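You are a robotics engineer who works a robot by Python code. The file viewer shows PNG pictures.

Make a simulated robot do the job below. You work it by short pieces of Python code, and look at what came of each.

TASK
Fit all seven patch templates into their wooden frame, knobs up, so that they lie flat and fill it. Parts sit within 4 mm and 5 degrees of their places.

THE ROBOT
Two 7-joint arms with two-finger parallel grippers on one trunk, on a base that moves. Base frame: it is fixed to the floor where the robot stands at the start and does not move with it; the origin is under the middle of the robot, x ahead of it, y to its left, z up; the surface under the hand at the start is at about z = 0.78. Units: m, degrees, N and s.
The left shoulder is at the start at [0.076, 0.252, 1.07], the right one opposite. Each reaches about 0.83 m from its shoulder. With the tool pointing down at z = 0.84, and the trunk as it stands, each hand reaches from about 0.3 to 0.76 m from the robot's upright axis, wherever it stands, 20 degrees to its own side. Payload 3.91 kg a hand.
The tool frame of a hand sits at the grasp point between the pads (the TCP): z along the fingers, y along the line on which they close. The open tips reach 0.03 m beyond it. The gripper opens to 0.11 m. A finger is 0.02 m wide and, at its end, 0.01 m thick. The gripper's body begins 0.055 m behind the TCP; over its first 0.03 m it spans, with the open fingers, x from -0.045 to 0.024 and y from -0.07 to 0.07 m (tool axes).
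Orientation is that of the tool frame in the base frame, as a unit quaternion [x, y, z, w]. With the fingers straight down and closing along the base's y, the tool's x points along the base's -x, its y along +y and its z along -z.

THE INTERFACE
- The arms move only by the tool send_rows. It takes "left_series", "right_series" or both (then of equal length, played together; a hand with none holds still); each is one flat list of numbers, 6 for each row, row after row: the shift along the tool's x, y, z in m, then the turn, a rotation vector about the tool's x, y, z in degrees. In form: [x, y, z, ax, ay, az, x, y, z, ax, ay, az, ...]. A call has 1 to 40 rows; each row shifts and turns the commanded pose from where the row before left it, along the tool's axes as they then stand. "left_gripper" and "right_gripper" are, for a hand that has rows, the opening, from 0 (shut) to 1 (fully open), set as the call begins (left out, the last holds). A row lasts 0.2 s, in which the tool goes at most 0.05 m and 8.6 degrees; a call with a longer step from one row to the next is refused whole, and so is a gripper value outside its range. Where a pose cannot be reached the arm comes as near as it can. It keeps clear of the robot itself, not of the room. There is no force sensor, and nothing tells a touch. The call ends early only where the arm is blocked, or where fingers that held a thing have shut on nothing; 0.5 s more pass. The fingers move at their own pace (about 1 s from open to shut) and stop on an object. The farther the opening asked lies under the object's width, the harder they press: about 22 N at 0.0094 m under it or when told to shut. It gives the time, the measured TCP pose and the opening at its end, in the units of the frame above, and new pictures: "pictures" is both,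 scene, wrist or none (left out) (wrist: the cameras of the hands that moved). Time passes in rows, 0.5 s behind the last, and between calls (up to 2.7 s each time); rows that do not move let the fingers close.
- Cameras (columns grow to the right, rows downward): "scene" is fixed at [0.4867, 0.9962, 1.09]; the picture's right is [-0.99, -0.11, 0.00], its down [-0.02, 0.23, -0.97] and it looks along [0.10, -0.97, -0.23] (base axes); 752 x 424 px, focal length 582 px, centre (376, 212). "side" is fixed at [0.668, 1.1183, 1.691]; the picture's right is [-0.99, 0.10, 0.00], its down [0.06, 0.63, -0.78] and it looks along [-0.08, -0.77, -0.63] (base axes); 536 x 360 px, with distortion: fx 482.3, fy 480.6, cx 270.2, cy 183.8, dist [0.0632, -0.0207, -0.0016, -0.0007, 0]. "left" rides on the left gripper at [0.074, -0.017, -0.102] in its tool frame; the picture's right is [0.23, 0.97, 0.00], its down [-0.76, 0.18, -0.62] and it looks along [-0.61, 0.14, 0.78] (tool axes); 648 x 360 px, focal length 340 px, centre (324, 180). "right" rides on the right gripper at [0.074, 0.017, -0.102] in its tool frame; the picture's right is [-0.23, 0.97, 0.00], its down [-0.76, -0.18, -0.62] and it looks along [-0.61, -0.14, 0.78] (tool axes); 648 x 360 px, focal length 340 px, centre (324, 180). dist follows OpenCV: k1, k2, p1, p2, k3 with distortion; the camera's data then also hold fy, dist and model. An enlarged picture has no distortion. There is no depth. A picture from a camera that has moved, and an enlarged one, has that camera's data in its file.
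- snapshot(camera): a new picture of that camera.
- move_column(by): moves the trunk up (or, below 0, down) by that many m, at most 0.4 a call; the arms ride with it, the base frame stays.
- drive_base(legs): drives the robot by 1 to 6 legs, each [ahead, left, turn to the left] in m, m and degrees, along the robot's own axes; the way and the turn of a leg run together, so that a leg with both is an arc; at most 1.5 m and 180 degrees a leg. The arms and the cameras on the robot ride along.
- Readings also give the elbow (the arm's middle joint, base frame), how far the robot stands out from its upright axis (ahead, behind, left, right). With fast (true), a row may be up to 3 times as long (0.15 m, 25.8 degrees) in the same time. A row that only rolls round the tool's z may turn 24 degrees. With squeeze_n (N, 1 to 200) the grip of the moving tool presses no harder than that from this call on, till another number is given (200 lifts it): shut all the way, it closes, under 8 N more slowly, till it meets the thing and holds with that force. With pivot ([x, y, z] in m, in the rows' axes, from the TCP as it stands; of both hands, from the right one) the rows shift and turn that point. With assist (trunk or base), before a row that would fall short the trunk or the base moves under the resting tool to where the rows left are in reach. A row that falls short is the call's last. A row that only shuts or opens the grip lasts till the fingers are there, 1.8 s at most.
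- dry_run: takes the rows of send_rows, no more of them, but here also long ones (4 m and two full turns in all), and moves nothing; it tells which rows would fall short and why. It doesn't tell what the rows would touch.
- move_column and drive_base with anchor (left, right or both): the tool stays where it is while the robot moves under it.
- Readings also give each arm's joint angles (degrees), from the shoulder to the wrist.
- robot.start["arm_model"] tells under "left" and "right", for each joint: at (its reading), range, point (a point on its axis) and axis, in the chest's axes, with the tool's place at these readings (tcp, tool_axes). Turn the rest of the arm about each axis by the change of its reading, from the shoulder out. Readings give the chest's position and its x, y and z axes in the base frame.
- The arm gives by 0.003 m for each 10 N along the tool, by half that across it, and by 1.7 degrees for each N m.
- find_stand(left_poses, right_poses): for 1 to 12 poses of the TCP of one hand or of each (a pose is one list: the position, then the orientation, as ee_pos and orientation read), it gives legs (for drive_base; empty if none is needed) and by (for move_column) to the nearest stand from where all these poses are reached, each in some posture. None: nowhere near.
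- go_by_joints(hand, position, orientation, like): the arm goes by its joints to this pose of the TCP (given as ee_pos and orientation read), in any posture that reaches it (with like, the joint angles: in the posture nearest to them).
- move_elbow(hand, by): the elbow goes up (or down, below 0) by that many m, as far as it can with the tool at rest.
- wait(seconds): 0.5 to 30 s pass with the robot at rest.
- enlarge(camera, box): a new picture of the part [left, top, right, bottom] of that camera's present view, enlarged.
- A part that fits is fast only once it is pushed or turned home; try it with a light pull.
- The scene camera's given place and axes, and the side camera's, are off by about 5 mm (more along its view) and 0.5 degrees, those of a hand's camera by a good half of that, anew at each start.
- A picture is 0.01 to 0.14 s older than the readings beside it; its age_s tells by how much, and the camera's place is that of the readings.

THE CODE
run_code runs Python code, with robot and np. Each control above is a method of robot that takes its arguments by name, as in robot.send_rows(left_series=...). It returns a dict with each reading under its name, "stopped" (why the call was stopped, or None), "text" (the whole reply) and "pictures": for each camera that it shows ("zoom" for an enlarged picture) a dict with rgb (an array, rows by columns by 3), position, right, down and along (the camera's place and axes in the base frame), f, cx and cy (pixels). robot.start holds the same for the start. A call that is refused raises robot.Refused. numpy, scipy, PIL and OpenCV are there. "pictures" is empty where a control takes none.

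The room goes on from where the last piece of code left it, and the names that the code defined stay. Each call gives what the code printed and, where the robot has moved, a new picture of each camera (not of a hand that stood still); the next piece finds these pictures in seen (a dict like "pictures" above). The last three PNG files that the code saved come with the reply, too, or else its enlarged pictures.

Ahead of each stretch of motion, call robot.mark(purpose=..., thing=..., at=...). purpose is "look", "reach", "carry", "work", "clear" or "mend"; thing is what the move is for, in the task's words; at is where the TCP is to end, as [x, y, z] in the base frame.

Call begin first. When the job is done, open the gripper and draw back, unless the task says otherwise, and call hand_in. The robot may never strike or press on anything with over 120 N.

Request:
begin()

```text
The code runs in /workdir/runs/start0.
clock: 0.0
left_ee_pos: [0.4389, 0.2892, 1.0997]
left_orientation: [-0.001, 1.0, 0.0, 0.0]
left_width: 0.1099
left_joint angles: [141.2, 55.3, -75.0, 107.9, 111.9, -115.2, 59.1]
left_elbow: [0.2735, 0.5073, 1.1462]
right_ee_pos: [0.4237, -0.0885, 1.0342]
right_orientation: [0.0, 1.0, 0.0, 0.0]
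right_width: 0.1101
right_joint angles: [122.6, 24.1, -63.0, 110.7, -78.9, 115.2, -90.7]
right_elbow: [0.3891, -0.3637, 1.0936]
trunk travel left (down, up): [-0.334, 0.181]
robot x, y, heading: [-0.0007, -0.0027, 0.1]
stands out: [0.49, 0.31, 0.582, 0.434]
chest position: [0.0585, -0.0002, 1.0808]
chest axes: [[0.8504, 0.0, -0.5262], [0.0, 1.0, 0.0], [0.5262, 0.0, 0.8504]]
at 0 s; pictures: scene, right, left, side
```

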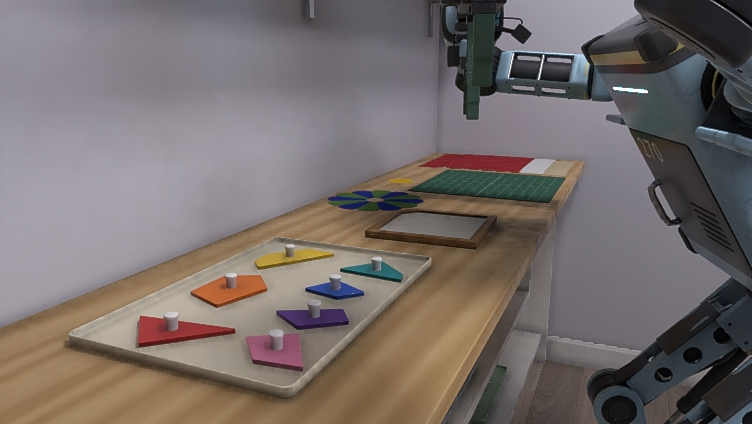

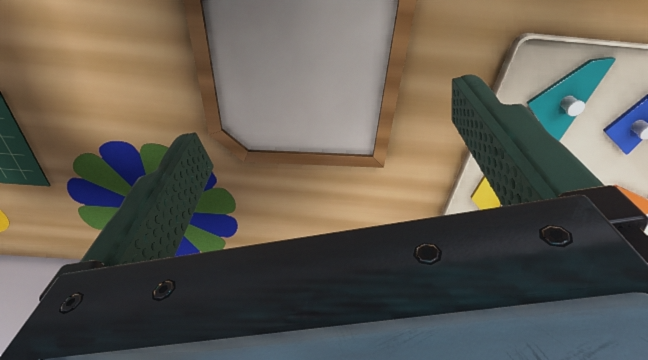

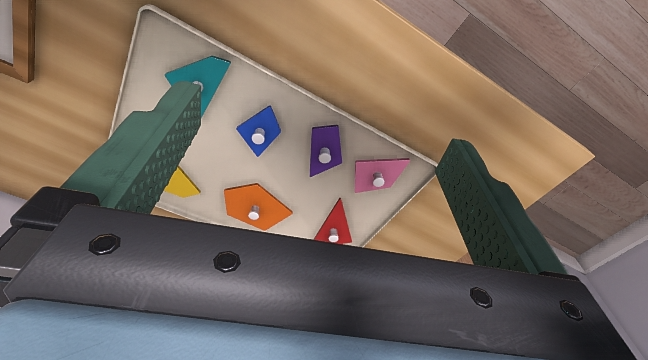

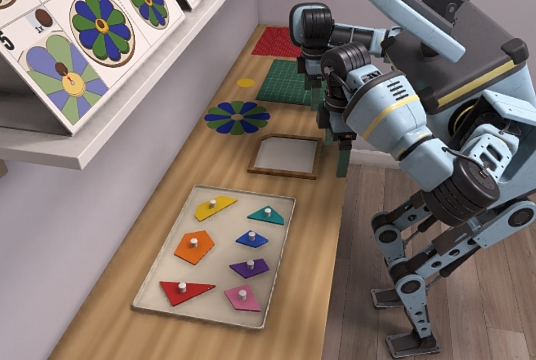

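```python
import numpy as np, cv2, pickle
from PIL import Image
print(robot.start.keys())
for k,v in robot.start['pictures'].items():
    print(k,{a:(b if a!='rgb' else b.shape) for a,b in v.items()})
print(robot.start['arm_model'])
Z={}
Z['side_tray']=robot.enlarge(camera='side',box=[150,180,310,320])['pictures']['zoom']
Z['side_frame']=robot.enlarge(camera='side',box=[235,120,335,190])['pictures']['zoom']
Z['scene_frame']=robot.enlarge(camera='scene',box=[355,190,505,265])['pictures']['zoom']
for k,v in Z.items():
    print(k,{a:(b if a!='rgb' else b.shape) for a,b in v.items()})
```

```text
dict_keys(['stopped', 'text', 'clock', 'left_ee_pos', 'left_orientation', 'left_width', 'left_joint angles', 'left_elbow', 'right_ee_pos', 'right_orientation', 'right_width', 'right_joint angles', 'right_elbow', 'trunk travel left (down, up)', 'robot x, y, heading', 'stands out', 'chest position', 'chest axes', 'pictures', 'arm_model'])
scene {'position': array([0.4867, 0.9962, 1.09  ]), 'right': array([-0.9943, -0.1067,  0.    ]), 'down': array([-0.0242,  0.2256, -0.9739]), 'along': array([ 0.1039, -0.9684, -0.2269]), 'f': 582.5, 'cx': 376.0, 'cy': 212.0, 'age_s': 0.044, 'rgb': (424, 752, 3)}
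right {'position': array([ 0.3491, -0.0725,  1.1372]), 'right': array([0.2267, 0.974 , 0.0012]), 'down': array([ 0.7607, -0.1778,  0.6243]), 'along': array([ 0.6082, -0.1407, -0.7812]), 'f': 339.9, 'cx': 324.0, 'cy': 180.0, 'age_s': 0.031, 'rgb': (360, 648, 3)}
left {'position': array([0.3641, 0.2704, 1.2014]), 'right': array([-2.285e-01,  9.735e-01, -1.000e-04]), 'down': array([0.7618, 0.1789, 0.6226]), 'along': array([ 0.6061,  0.1421, -0.7826]), 'f': 339.9, 'cx': 324.0, 'cy': 180.0, 'age_s': 0.04, 'rgb': (360, 648, 3)}
side {'position': array([0.668 , 1.1183, 1.691 ]), 'right': array([-0.9947,  0.1024,  0.    ]), 'down': array([ 0.0647,  0.6284, -0.7752]), 'along': array([-0.0794, -0.7711, -0.6317]), 'f': 482.3, 'cx': 270.2, 'cy': 183.8, 'fy': 480.6, 'dist': array([ 0.0632, -0.0207, -0.0016, -0.0007,  0.    ]), 'model': 'radial', 'age_s': 0.081, 'rgb': (360, 536, 3)}
{'left': {'at': [141.2, 55.27, -74.97, 107.86, 111.87, -115.17, 59.11], 'range': [[-66.0, 170.0], [-23.0, 147.0], [-147.0, 147.0], [2.0, 144.0], [-164.0, 164.0], [-115.0, 115.0], [-172.0, 172.0]], 'point': [[0.02, 0.182, 0.0], [0.02, 0.252, 0.0], [0.0556, 0.3341, 0.0443], [0.1477, 0.509, 0.1712], [0.1774, 0.4512, 0.2507], [0.2133, 0.2891, 0.3776], [0.2422, 0.2891, 0.3308]], 'axis': [[0.0, -1.0, 0.0], [-0.7793, 0.0, 0.6266], [-0.357, -0.8219, -0.4439], [0.8862, -0.1477, -0.4391], [-0.1716, 0.7757, -0.6073], [-0.7295, -0.5143, -0.4509], [-0.5263, 0.0011, 0.8503]], 'slides': [False, False, False, False, False, False, False], 'tcp': [0.3133, 0.2889, 0.216], 'tool_axes': [[-0.8503, -0.001, -0.5263], [-0.0003, 1.0, -0.0014], [0.5263, -0.0011, -0.8503]]}, 'right': {'at': [122.59, 24.12, -62.97, 110.74, -78.87, 115.16, -90.72], 'range': [[-66.0, 170.0], [-23.0, 147.0], [-147.0, 147.0], [2.0, 144.0], [-164.0, 164.0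], [-115.0, 115.0], [-172.0, 172.0]], 'point': [[0.02, -0.182, 0.0], [0.02, -0.252, 0.0], [0.0968, -0.2928, 0.0491], [0.2778, -0.3636, 0.181], [0.279, -0.2775, 0.237], [0.2342, -0.0884, 0.3137], [0.2631, -0.0884, 0.267]], 'axis': [[0.0, -1.0, 0.0], [0.5386, 0.0, -0.8426], [0.769, -0.4087, 0.4915], [-0.6362, -0.4147, 0.6506], [-0.2143, 0.9051, 0.3674], [-0.85, 0.0125, -0.5266], [0.5267, 0.0, -0.8501]], 'slides': [False, False, False, False, False, False, False], 'tcp': [0.3342, -0.0884, 0.1522], 'tool_axes': [[-0.8501, -0.0001, -0.5267], [-0.0001, 1.0, -0.0001], [0.5267, 0.0, -0.8501]]}}
side_tray {'position': array([0.668 , 1.1183, 1.691 ]), 'right': array([-0.9947,  0.1024,  0.    ]), 'down': array([ 0.0647,  0.6284, -0.7752]), 'along': array([-0.0794, -0.7711, -0.6317]), 'f': 1230.8, 'cx': 369.8, 'cy': 9.7, 'age_s': 0.081, 'rgb': (357, 536, 3)}
side_frame {'position': array([0.668 , 1.1183, 1.691 ]), 'right': array([-0.9947,  0.1024,  0.    ]), 'down': array([ 0.0647,  0.6284, -0.7752]), 'along': array([-0.0794, -0.7711, -0.6317]), 'f': 2458.8, 'cx': 192.7, 'cy': 325.6, 'age_s': 0.081, 'rgb': (357, 536, 3)}
scene_frame {'position': array([0.4867, 0.9962, 1.09  ]), 'right': array([-0.9943, -0.1067,  0.    ]), 'down': array([-0.0242,  0.2256, -0.9739]), 'along': array([ 0.1039, -0.9684, -0.2269]), 'f': 2920.1, 'cx': 105.3, 'cy': 134.3, 'age_s': 0.044, 'rgb': (424, 752, 3)}
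at 0 s; pictures: 002_zoom.png, 003_zoom.png, 004_zoom.png
```

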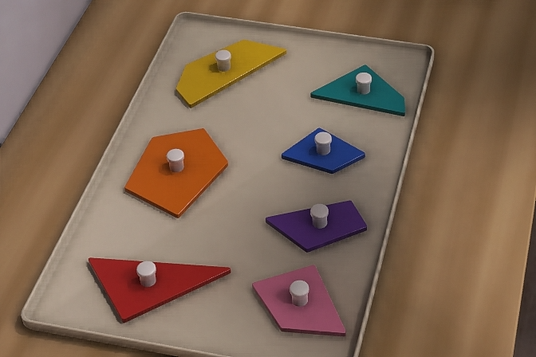

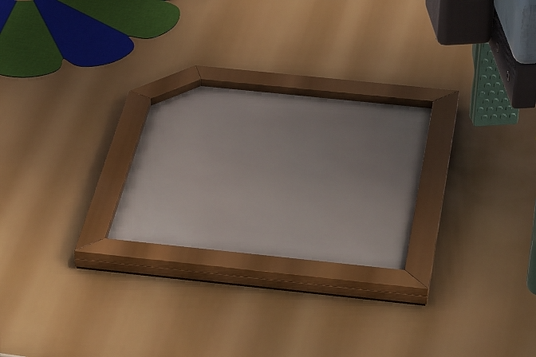

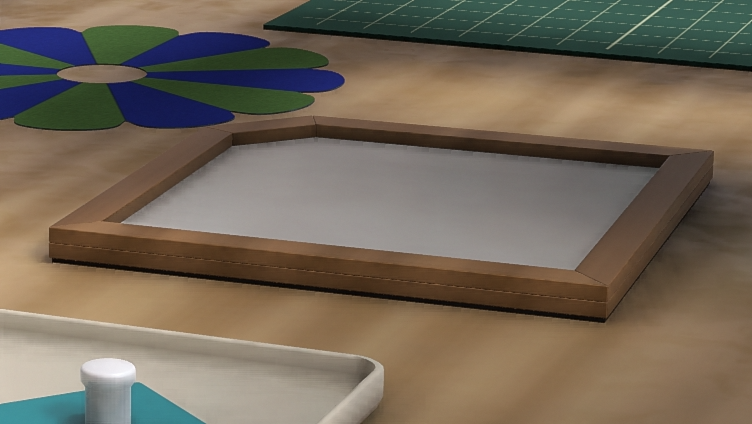

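```python
def ray(c,uv):
    u,v=uv
    d=c['right']*(u-c['cx'])/c['f']+c['down']*(v-c['cy'])/c.get('fy',c['f'])+c['along']
    return d/np.linalg.norm(d)
def onz(c,uv,z):
    d=ray(c,uv); p=c['position']; return p+d*(z-p[2])/d[2]
def proj(c,P):
    P=np.asarray(P,float); d=P-c['position']
    z=d@c['along']
    return np.stack([c['cx']+c['f']*(d@c['right'])/z, c['cy']+c.get('fy',c['f'])*(d@c['down'])/z],-1)
def tri(obs):
    A=np.zeros((3,3));b=np.zeros(3)
    for c,uv in obs:
        d=ray(c,uv);M=np.eye(3)-np.outer(d,d);A+=M;b+=M@c['position']
    P=np.linalg.solve(A,b)
    return P,[np.linalg.norm(np.cross(P-c['position'],ray(c,uv))) for c,uv in obs]
def zoom(cam,box):
    return robot.enlarge(camera=cam,box=[int(round(x)) for x in box])['pictures']['zoom']
def save(im,name): Image.fromarray(im).save(name)
S0=robot.start['pictures']
Z['left_a']=zoom('left',[150,40,312,130])
Z['left_b']=zoom('left',[220,90,436,210])
Z['left_c']=zoom('left',[150,140,366,260])
for k in ['left_a','left_b','left_c']:
    print(k,{a:(b if a!='rgb' else b.shape) for a,b in Z[k].items()})
```

```text
left_a {'position': array([0.3641, 0.2704, 1.2014]), 'right': array([-2.285e-01,  9.735e-01, -1.000e-04]), 'down': array([0.7618, 0.1789, 0.6226]), 'along': array([ 0.6061,  0.1421, -0.7826]), 'f': 1359.5, 'cx': 696.0, 'cy': 560.0, 'age_s': 0.04, 'rgb': (360, 648, 3)}
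left_b {'position': array([0.3641, 0.2704, 1.2014]), 'right': array([-2.285e-01,  9.735e-01, -1.000e-04]), 'down': array([0.7618, 0.1789, 0.6226]), 'along': array([ 0.6061,  0.1421, -0.7826]), 'f': 1019.7, 'cx': 312.0, 'cy': 270.0, 'age_s': 0.04, 'rgb': (360, 648, 3)}
left_c {'position': array([0.3641, 0.2704, 1.2014]), 'right': array([-2.285e-01,  9.735e-01, -1.000e-04]), 'down': array([0.7618, 0.1789, 0.6226]), 'along': array([ 0.6061,  0.1421, -0.7826]), 'f': 1019.7, 'cx': 522.0, 'cy': 120.0, 'age_s': 0.04, 'rgb': (360, 648, 3)}
at 0 s; pictures: 005_zoom.png, 006_zoom.png, 007_zoom.png
```

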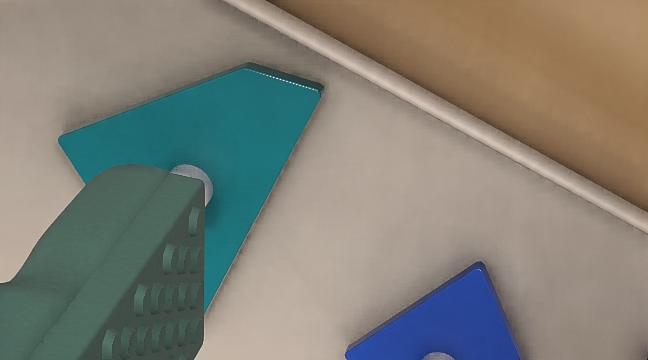

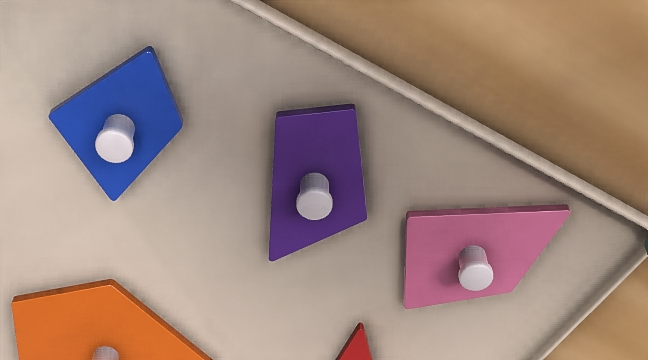

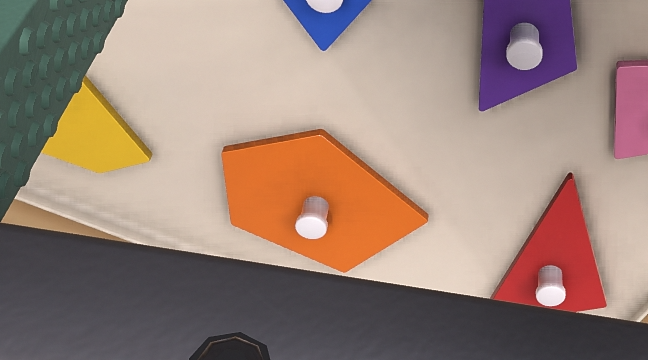

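```python
names=['yellow','teal','orange','blue','purple','red','pink']
k_scene=dict(yellow=(290,246),teal=(377,259),orange=(231,275),blue=(335,277),purple=(314,303),red=(171,315),pink=(276,333))
k_side=dict(yellow=(223,55),teal=(364,78),blue=(323,137),orange=(175,155),purple=(319,210),red=(146,268),pink=(299,287))
k_left=dict(blue=('left_b',(114,145)),purple=('left_b',(314,203)),pink=('left_b',(476,275)),orange=('left_c',(311,225)),red=('left_c',(550,293)))
K0={}
for n in names:
    obs=[(S0['scene'],k_scene[n]),(Z['side_tray'],k_side[n])]
    P,e=tri(obs)
    s=f"{n} {P.round(4)} {np.round(e,4)}"
    if n in k_left:
        obs.append((Z[k_left[n][0]],k_left[n][1]))
        P,e=tri(obs); s+=f" | {P.round(4)} {np.round(e,4)}"
    K0[n]=P
    print(s)
def zoom_at(cam,P,mag=6,base=None):
    c=(base or S0)[cam]; h,w=c['rgb'].shape[:2]
    u,v=proj(c,P); bw,bh=w/mag,h/mag
    l=min(max(u-bw/2,0),w-bw); t=min(max(v-bh/2,0),h-bh)
    return zoom(cam,[l,t,l+bw,t+bh])
for n in names:
    P=K0[n]-[0,0,0.018]
    for cam in ['scene','side']:
        Z[cam+'_'+n]=zoom_at(cam,P)
def mosaic(ims,nc):
    h=max(i.shape[0] for i in ims);w=max(i.shape[1] for i in ims)
    nr=(len(ims)+nc-1)//nc
    M=np.zeros((nr*h,nc*w,3),np.uint8)
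    for k,i in enumerate(ims):
        r,c=divmod(k,nc);M[r*h:r*h+i.shape[0],c*w:c*w+i.shape[1]]=i
    return M
save(mosaic([Z['side_'+n]['rgb'] for n in names],3),'m_side.png')
save(mosaic([Z['scene_'+n]['rgb'] for n in names],2),'m_scene.png')
```

```text
yellow [0.7211 0.1192 0.8244] [0.0018 0.0018]
teal [0.5752 0.171  0.8242] [0.0015 0.0015]
orange [0.769  0.2598 0.8222] [0.0024 0.0024] | [0.7696 0.2484 0.8124] [0.0067 0.0037 0.0065]
blue [0.6242 0.251  0.8222] [0.0013 0.0013] | [0.6227 0.2394 0.8133] [0.0057 0.0033 0.0058]
purple [0.6343 0.3444 0.8211] [0.002 0.002] | [0.6332 0.3339 0.812 ] [0.0055 0.0038 0.0053]
red [0.7926 0.3945 0.8192] [0.0022 0.0022] | [0.7933 0.3867 0.8108] [0.0059 0.0031 0.0059]
pink [0.6578 0.4303 0.8199] [0.0023 0.0023] | [0.6572 0.4217 0.8114] [0.0053 0.0037 0.0051]
at 0 s; pictures: m_side.png, m_scene.png
```

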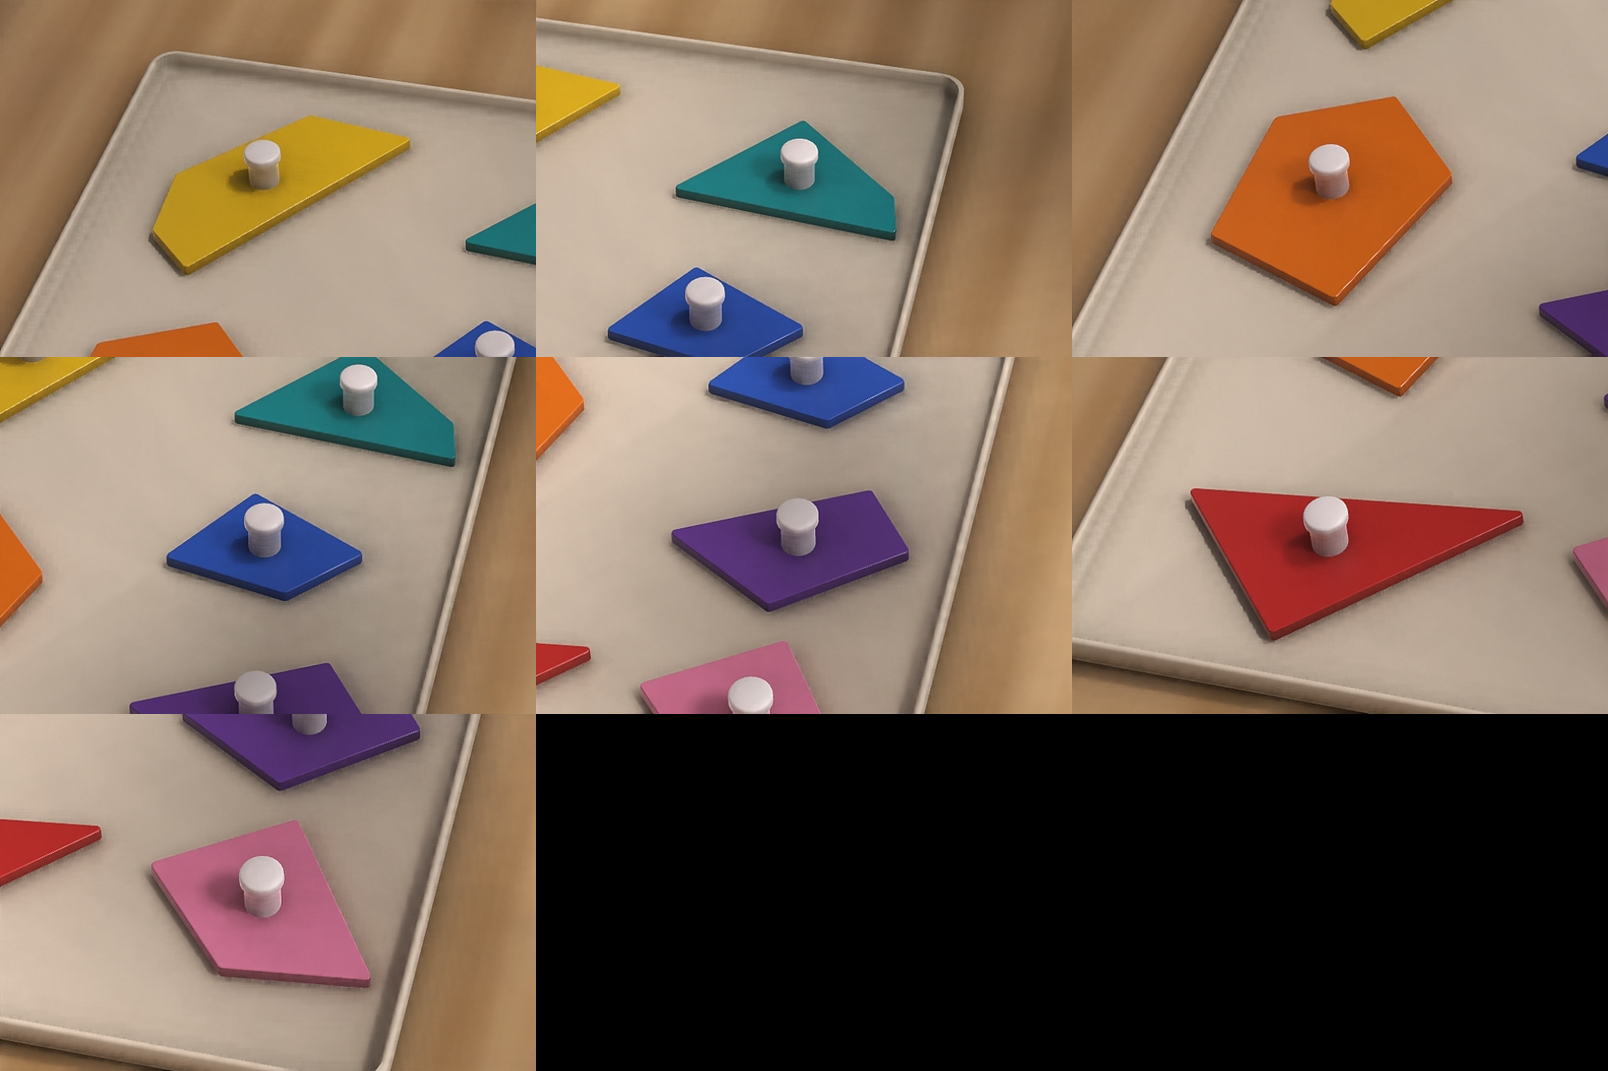

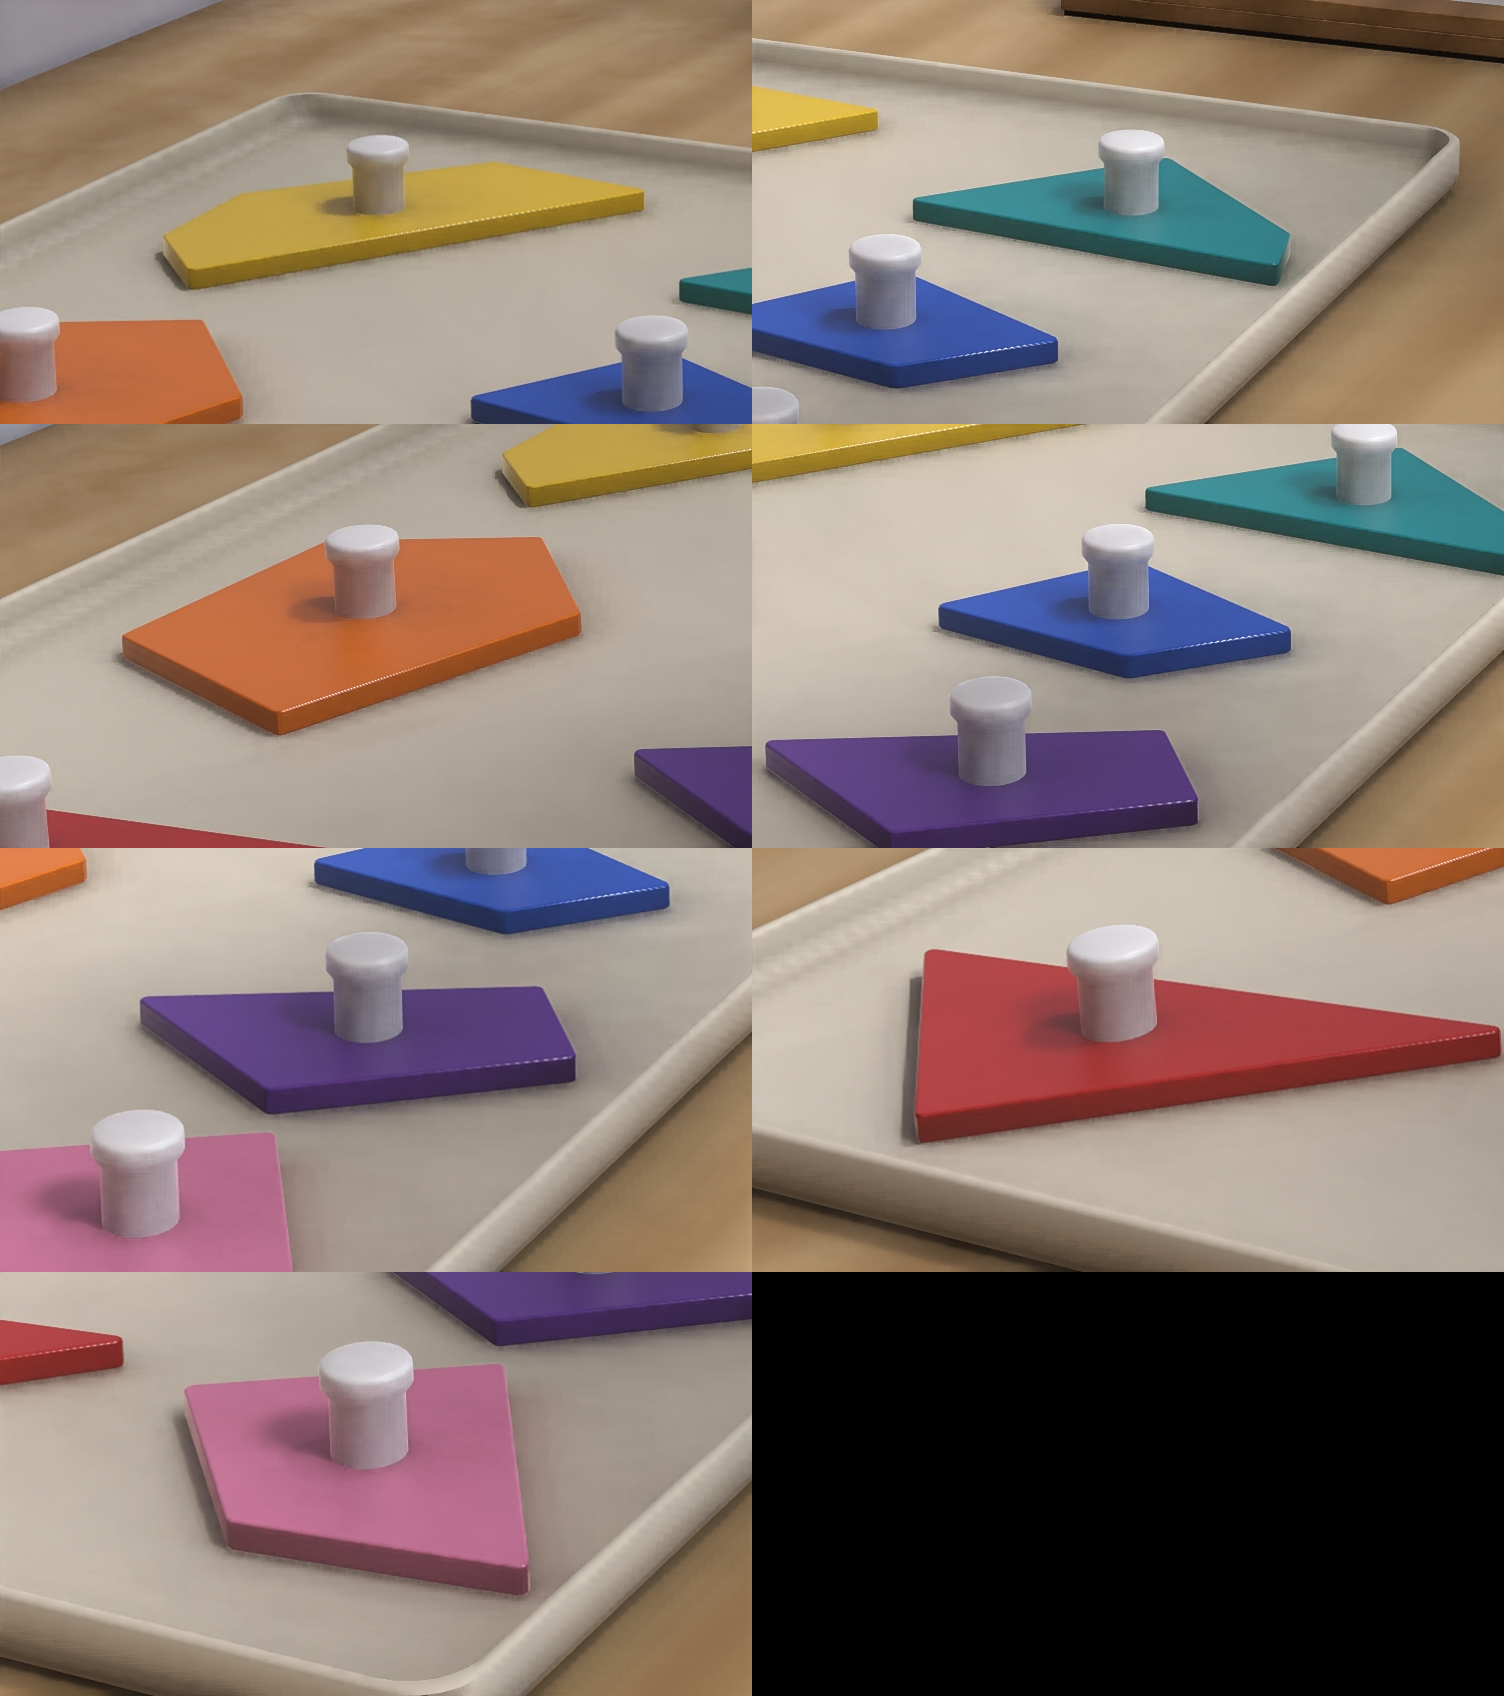

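```python
for n in names:
    P=K0[n].copy(); P[2]=0.795
    Z['left_'+n]=zoom_at('left',P,mag=5)
save(mosaic([Z['left_'+n]['rgb'] for n in names],2),'m_left.png')
Z['right_teal']=zoom('right',[486,52,648,142])
Z['right_blue']=zoom('right',[540,94,648,154])
Z['right_f1']=zoom('right',[180,112,288,172])
Z['right_f2']=zoom('right',[320,120,428,180])
Z['right_f']=zoom('right',[150,0,474,180])
Z['right_yellow']=zoom('right',[430,160,538,220])
save(mosaic([Z[n]['rgb'] for n in ['right_teal','right_blue','right_f1','right_f2','right_f','right_yellow']],2),'m_right.png')
Z['left_f']=zoom('left',[0,0,162,90])
save(Z['left_f']['rgb'],'lf.png')
```

```text
at 0 s; pictures: m_left.png, m_right.png, lf.png
```

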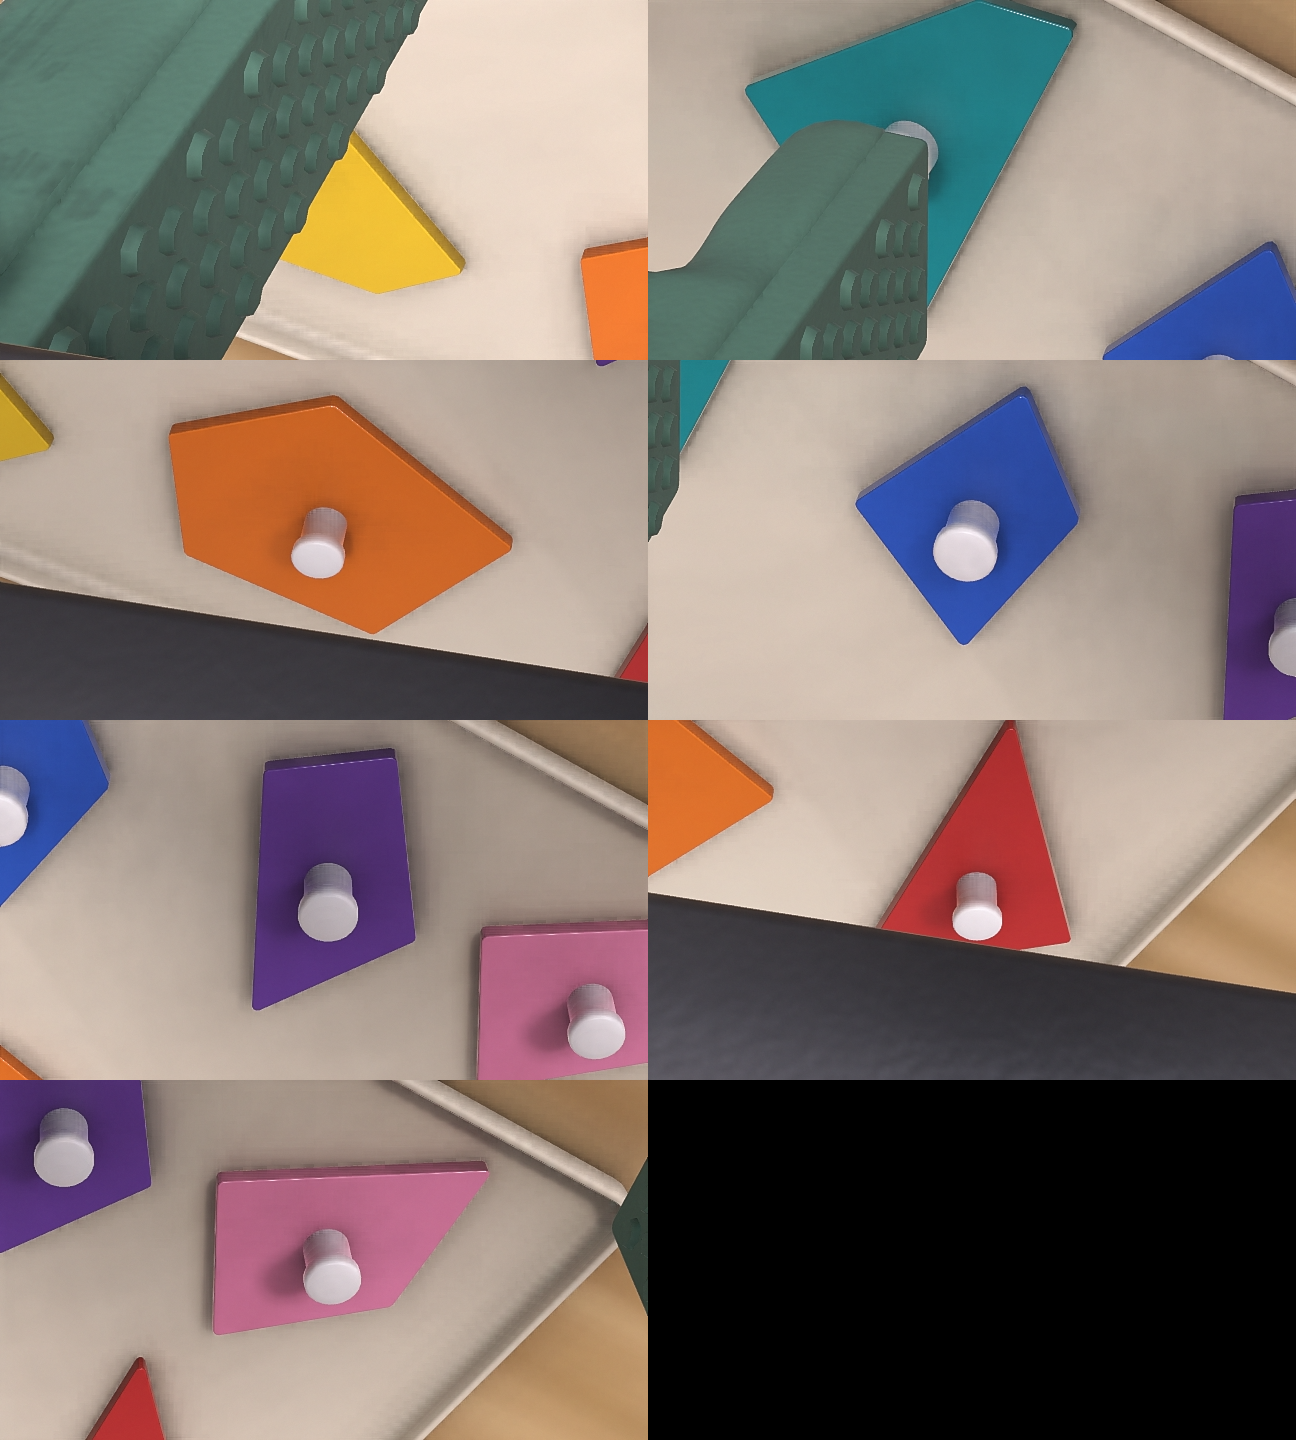

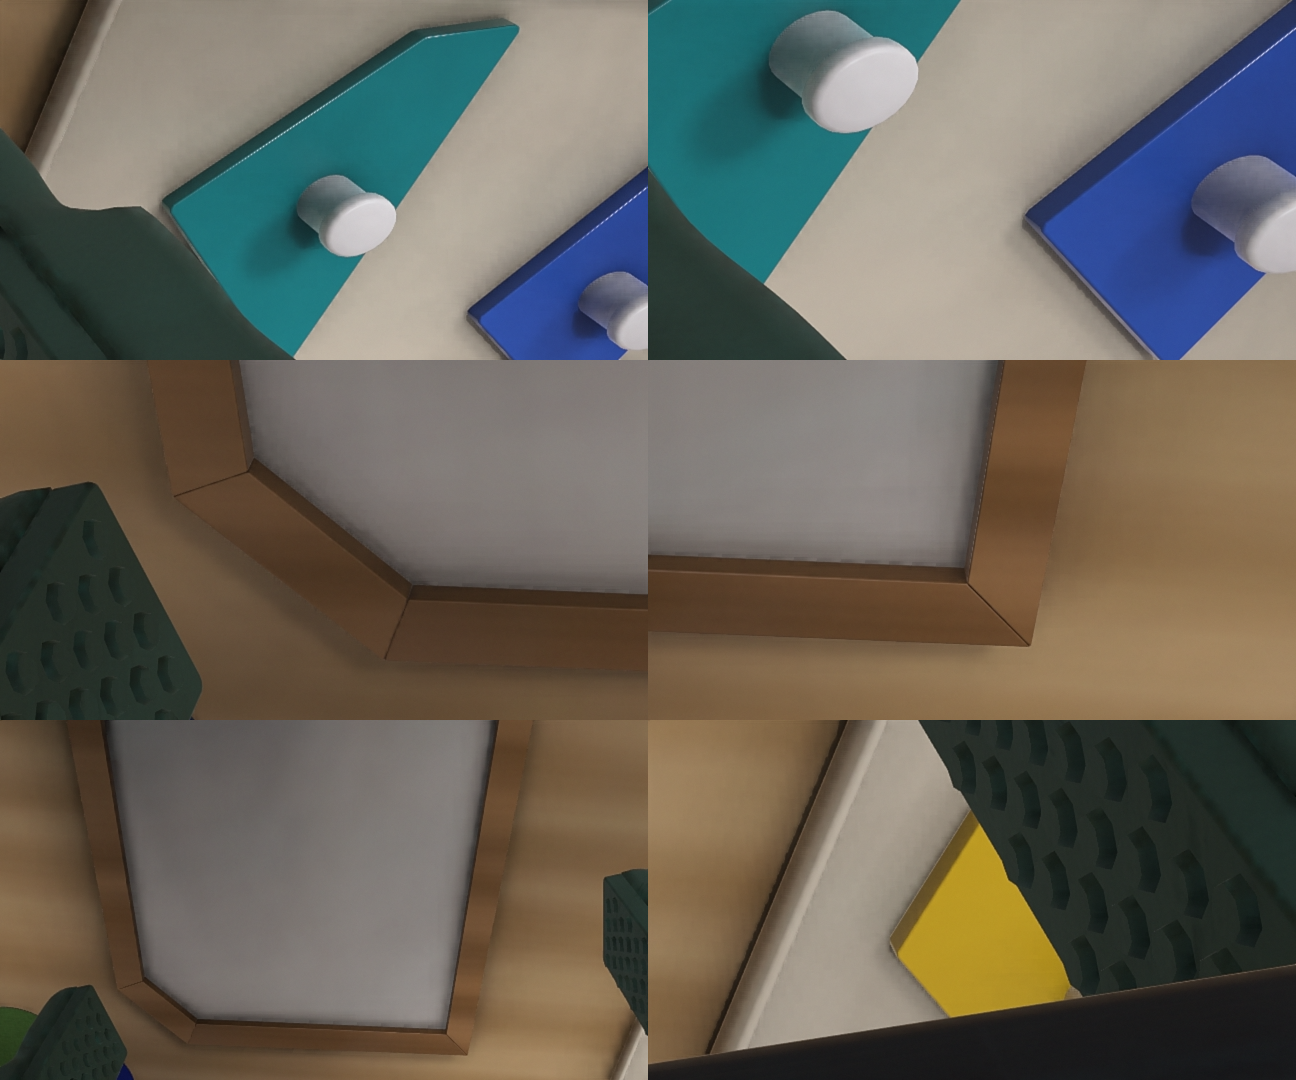

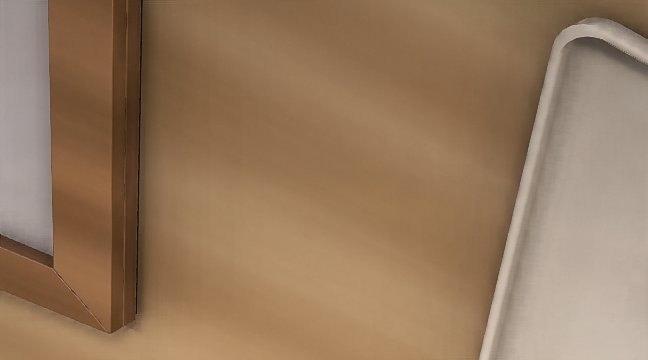

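```python
from scipy.optimize import least_squares
from scipy.spatial.transform import Rotation as Rot
OB=[] # (image, point id, uv)
def add(im,n,pts):
    for k,uv in pts.items(): OB.append((im,(n,k),np.array(uv,float)))
add('side_yellow','yellow',{0:(410,140),1:(311,115),2:(176,176),3:(152,232),4:(187,266),'k':(262,151)})
add('side_teal','teal',{0:(267,120),1:(140,188),2:(360,233),3:(358,198),'k':(263,150)})
add('side_orange','orange',{0:(323,96),1:(203,118),2:(139,236),3:(264,298),4:(380,176),'k':(257,157)})
add('side_blue','blue',{0:(255,136),1:(166,199),2:(286,236),3:(363,197),'k':(264,159)})
add('side_purple','purple',{0:(336,133),1:(135,174),2:(234,246),3:(373,194),'k':(261,155)})
add('side_red','red',{0:(118,131),1:(201,275),2:(454,157),'k':(254,153)})
add('side_pink','pink',{0:(297,106),1:(151,149),2:(219,254),3:(371,266),'k':(261,158)})
add('scene_yellow','yellow',{0:(645,190),1:(497,162),2:(240,194),3:(163,237),4:(189,270),'k':(378,145)})
add('scene_teal','teal',{0:(416,158),1:(160,199),2:(527,266),3:(538,234),'k':(379,140)})
add('scene_orange','orange',{0:(542,113),2:(121,212),3:(279,289),4:(581,189),'k':(362,113)})
add('scene_blue','blue',{1:(186,181),2:(377,232),3:(540,206),'k':(366,112)})
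add('scene_purple','purple',{0:(541,138),1:(139,150),2:(269,242),3:(576,207),'k':(367,100)})
add('scene_red','red',{0:(173,101),1:(165,268),2:(751,180),'k':(361,95)})
add('scene_pink','pink',{0:(504,92),1:(184,115),2:(228,249),3:(529,295),'k':(366,89)})
add('left_yellow','yellow',{4:(464,271),3:(378,294)})
add('left_teal','teal',{0:(97,91),3:(332,2),2:(426,30)})
add('left_orange','orange',{0:(170,75),1:(185,194),2:(374,274),3:(513,187),4:(334,45),'k':(318,199)})
add('left_blue','blue',{0:(208,145),1:(315,286),2:(431,160),3:(377,34),'k':(318,195)})
add('left_purple','purple',{0:(265,51),1:(252,292),2:(415,219),3:(396,37),'k':(328,195)})
add('left_red','red',{1:(423,221),2:(364,3),'k':(329,201)})
add('left_pink','pink',{0:(218,102),1:(214,255),2:(391,226),3:(490,90),'k':(332,201)})
add('right_teal','teal',{0:(170,209),3:(425,38),2:(521,26),'k':(362,226)})
add('right_teal','blue',{0:(472,317)})
add('right_yellow','yellow',{0:(248,235)})
add('side_frame','F',{0:(432,100),1:(202,79),2:(151,97),3:(107,238),4:(405,269)})
add('side_frame','G',{0:(458,92),1:(197,66),2:(130,92),3:(75,252),4:(428,290)})
add('scene_frame','F',{0:(669,155),1:(316,124),2:(232,134),3:(103,221),4:(576,271)})
add('scene_frame','G',{0:(713,151),1:(314,116),3:(50,228),4:(607,288)})
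add('right_f1','F',{1:(248,111),2:(408,239)}); add('right_f1','G',{1:(175,136),2:(385,299)})
add('right_f2','F',{3:(320,223)}); add('right_f2','G',{3:(382,285)})
add('left_f','F',{3:(53,267)}); add('left_f','G',{3:(111,333)})
cams=['scene','side','left','right']
def Rcam(c):
    R=np.stack([c['right'],c['down'],c['along']],1)
    U,_,Vt=np.linalg.svd(R); return U@Vt
def corr(c,d):
    R=Rcam(c); c2=dict(c)
    c2['position']=c['position']+R@d[:3]
    R2=R@Rot.from_rotvec(d[3:6]).as_matrix()
    c2['right'],c2['down'],c2['along']=R2.T
    return c2
pids=sorted(set(o[1] for o in OB),key=str)
def zk(p): return 2 if p[0] in 'FG' else (1 if p[1]=='k' else 0)
x0=[np.zeros(24),[0.79,0.81,0.795]]
for p in pids:
    o=[o for o in OB if o[1]==p][0]; x0.append(onz(Z[o[0]],o[2],[0.79,0.81,0.795][zk(p)])[:2])
x0=np.concatenate(x0)
sig=np.array([[.004,.004,.007]+[np.radians(.4)]*3]*2+[[.0023,.0023,.004]+[np.radians(.23)]*3]*2)
def res(x,v=False):
    D=x[:24].reshape(4,6); zz=x[24:27]; XY=x[27:].reshape(-1,2)
    C={k:corr(Z[k],D[cams.index(k.split('_')[0])]) for k in set(o[0] for o in OB)}
    r=[]
    for im,p,uv in OB:
        e=proj(C[im],[*XY[pids.index(p)],zz[zk(p)]])-uv
        if v and np.abs(e).max()>2: print(im,p,e.round(1))
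        r.append(e/1.2)
    return np.concatenate(r+[(D/sig).ravel()])
s=least_squares(res,x0,x_scale=0.001,loss='soft_l1')
print(np.sqrt(np.mean(res(s.x,True)**2)))
D=s.x[:24].reshape(4,6); print((D[:,:3]*1000).round(1),np.degrees(D[:,3:]).round(2)); print(s.x[24:27])
cov=np.linalg.inv(s.jac.T@s.jac); print(np.sqrt(np.diag(cov))[24:31])
XY=s.x[27:].reshape(-1,2); zz=s.x[24:27].copy()
POLY={n:np.array([XY[pids.index((n,i))] for i in range(6) if (n,i) in pids]) for n in names+['F','G']}
KN={n:XY[pids.index((n,'k'))] for n in names}
def area(P): return 0.5*np.sum(P[:,0]*np.roll(P[:,1],-1)-P[:,1]*np.roll(P[:,0],-1))
def desc(P):
    E=np.roll(P,-1,0)-P; L=np.linalg.norm(E,axis=1); a=np.degrees(np.arctan2(E[:,1],E[:,0]))
    ang=180-((a-np.roll(a,1)+180)%360-180)
    return f"area {area(P)*1e6:.0f} L {(L*1000).round(1)} ang {ang.round(1)} dir {a.round(1)}"
for n,P in POLY.items(): print(n,desc(P), KN.get(n))
print(POLY['F'],sum(area(POLY[n]) for n in names)*1e6)
```

```text
side_yellow ('yellow', 0) [-10.8 -32.4]
side_red ('red', 'k') [0.2 2.5]
scene_yellow ('yellow', 0) [ -0.6 -25. ]
right_teal ('blue', 0) [2.  2.5]
right_yellow ('yellow', 0) [   0.4 -145.2]
7.4500697379779615
[[-1.6  3.8  0.2]
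 [ 1.8 -0.7  2.8]
 [ 0.3  0.8 -2.9]
 [-0.2 -0.   0.7]] [[-0.49  0.43  0.11]
 [-0.01  0.09 -0.03]
 [ 0.04 -0.12  0.09]
 [ 0.05  0.32 -0.19]]
[0.78989548 0.80797437 0.79385679]
[0.00293738 0.00288387 0.00296626 0.00258674 0.00330339 0.00264869
 0.00330373]
yellow area 4706 L [ 42.5  74.4  38.7  31.  144.3] ang [ 43.7 151.5 135.7 134.   75.1] dir [   1.6   30.1   74.4  120.3 -134.8] [0.7192675  0.10090686]
teal area 3650 L [ 74.6 104.8  22.9  67.3] ang [ 89.7  54.7  72.1 143.4] dir [ 32.6 157.8 -94.3 -57.8] [0.57116605 0.15331507]
orange area 7281 L [53.5 71.7 66.8 81.7 55.8] ang [107.5 118.4 107.4  89.2 117.5] dir [   8.4   70.   142.6 -126.6  -64.1] [0.76795653 0.24678163]
blue area 2581 L [53.6 56.9 40.1 60.6] ang [ 96.4  68.4 122.2  73. ] dir [  40.   151.6 -150.6  -43.6] [0.62064489 0.23807668]
purple area 3172 L [85.1 56.7 62.3 36.6] ang [100.6  57.3 111.9  90.2] dir [   9.3  132.  -159.9  -70.1] [0.63123934 0.33342595]
red area 4381 L [ 81.7 107.2 134.8] ang [52.7 90.  37.3] dir [ 116.2 -153.8  -11.1] [0.79125491 0.38628695]
pink area 3758 L [60.4 56.8 57.4 81. ] ang [ 91.   79.6 126.4  63.1] dir [ 15.1 115.5 169.1 -73.9] [0.65560397 0.42192121]
F area 32307 L [151.7  39.9 152.4 181.2 181.9] ang [ 89.8 135.9 134.7  89.9  89.7] dir [ -15.    29.1   74.3  164.4 -105.3] None
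G area 43982 L [173.7  52.5 173.9 211.5 212.1] ang [ 90.3 135.  134.9  90.4  89.4] dir [ -15.9   29.2   74.2  163.8 -105.6] None
[[ 0.37222308 -0.19215956]
 [ 0.51869651 -0.2314958 ]
 [ 0.55359615 -0.21208503]
 [ 0.59473884 -0.06533193]
 [ 0.42016397 -0.01670242]] 29530.148186823437
at 0 s; pictures: none, as the robot has not moved
```

```python
OB=[(im,(('yellow',1) if im=='right_yellow' else p),uv) for im,p,uv in OB]
s=least_squares(res,x0,x_scale=0.001,loss='soft_l1')
print(np.sqrt(np.mean(res(s.x,True)**2)))
D=s.x[:24].reshape(4,6); print((D[:,:3]*1000).round(1),np.degrees(D[:,3:]).round(2)); print(s.x[24:27])
XY=s.x[27:].reshape(-1,2); zz=s.x[24:27].copy()
POLY={n:np.array([XY[pids.index((n,i))] for i in range(6) if (n,i) in pids]) for n in names+['F','G']}
KN={n:XY[pids.index((n,'k'))] for n in names}
for n,P in POLY.items(): print(n,desc(P), KN.get(n))
print(POLY['F'],sum(area(POLY[n]) for n in names)*1e6)
COL=dict(yellow=(230,190,30),teal=(20,140,140),orange=(230,110,30),blue=(40,70,200),purple=(90,40,140),red=(190,30,30),pink=(220,110,150),F=(0,0,0),G=(120,80,40))
def drawtop(polys,knobs,x1=0.9,y1=0.52,w=0.82,h=0.6,sc=1500):
    im=np.full((int(h*sc),int(w*sc),3),255,np.uint8)
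    f=lambda P:np.stack([(y1-P[...,1])*sc,(x1-P[...,0])*sc],-1)
    for n,P in polys.items():
        cv2.polylines(im,[(f(P)*16).astype(np.int32)],True,COL[n],1,cv2.LINE_AA,4)
        for i,p in enumerate(P):
            q=f(p+(P.mean(0)-p)*0.15); cv2.putText(im,str(i),(int(q[0])-4,int(q[1])+4),0,0.45,COL[n],1)
    for n,k in knobs.items(): cv2.circle(im,tuple(f(k).astype(int).tolist()),int(0.009*sc),COL[n],1)
    return im
save(drawtop(POLY,KN),'top.png')
```

```text
side_red ('red', 'k') [0.2 2.4]
right_teal ('blue', 0) [2.6 2.3]
0.5800896926191135
[[-1.3  3.9  0.2]
 [ 1.6 -0.4  3.1]
 [ 0.4  0.6 -2.9]
 [-0.3  0.3  0.6]] [[-0.51  0.43  0.11]
 [-0.01  0.11 -0.05]
 [ 0.06 -0.11  0.09]
 [ 0.15  0.28 -0.17]]
[0.7895898  0.80764763 0.79330752]
yellow area 5613 L [ 52.1  74.2  38.5  31.  131.7] ang [ 62.4 124.  135.9 133.9  83.8] dir [ -25.8   30.2   74.3  120.3 -143.4] [0.71894772 0.10109754]
teal area 3653 L [ 74.7 104.7  22.9  67.3] ang [ 89.5  54.8  72.2 143.5] dir [ 32.7 157.9 -94.3 -57.8] [0.57090076 0.1532926 ]
orange area 7279 L [53.5 71.8 66.8 81.7 55.8] ang [107.5 118.4 107.4  89.2 117.5] dir [   8.4   70.   142.6 -126.6  -64.1] [0.76765652 0.24686621]
blue area 2582 L [53.6 56.9 40.1 60.7] ang [ 96.4  68.4 122.2  73. ] dir [  40.   151.6 -150.6  -43.6] [0.62036343 0.23814563]
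purple area 3172 L [85.1 56.7 62.3 36.6] ang [100.6  57.3 111.9  90.2] dir [   9.3  132.  -159.9  -70.1] [0.63095577 0.33348908]
red area 4378 L [ 81.6 107.2 134.8] ang [52.7 90.  37.3] dir [ 116.2 -153.8  -11.1] [0.79096344 0.38634864]
pink area 3757 L [60.4 56.8 57.4 81. ] ang [ 90.9  79.6 126.4  63.1] dir [ 15.1 115.5 169.1 -73.9] [0.65532404 0.42196679]
F area 32338 L [151.7  40.  152.6 181.3 181.9] ang [ 89.8 135.8 134.8  89.8  89.8] dir [ -15.1   29.1   74.3  164.5 -105.3] None
G area 44018 L [173.7  52.5 174.1 211.6 212.1] ang [ 90.3 134.9 135.   90.3  89.5] dir [ -15.9   29.2   74.2  163.9 -105.6] None
[[ 0.37188346 -0.19245708]
 [ 0.518362   -0.23187445]
 [ 0.55328109 -0.21243087]
 [ 0.59452366 -0.06550822]
 [ 0.41983841 -0.01700114]] 30434.328214279973
at 0 s; pictures: top.png
```

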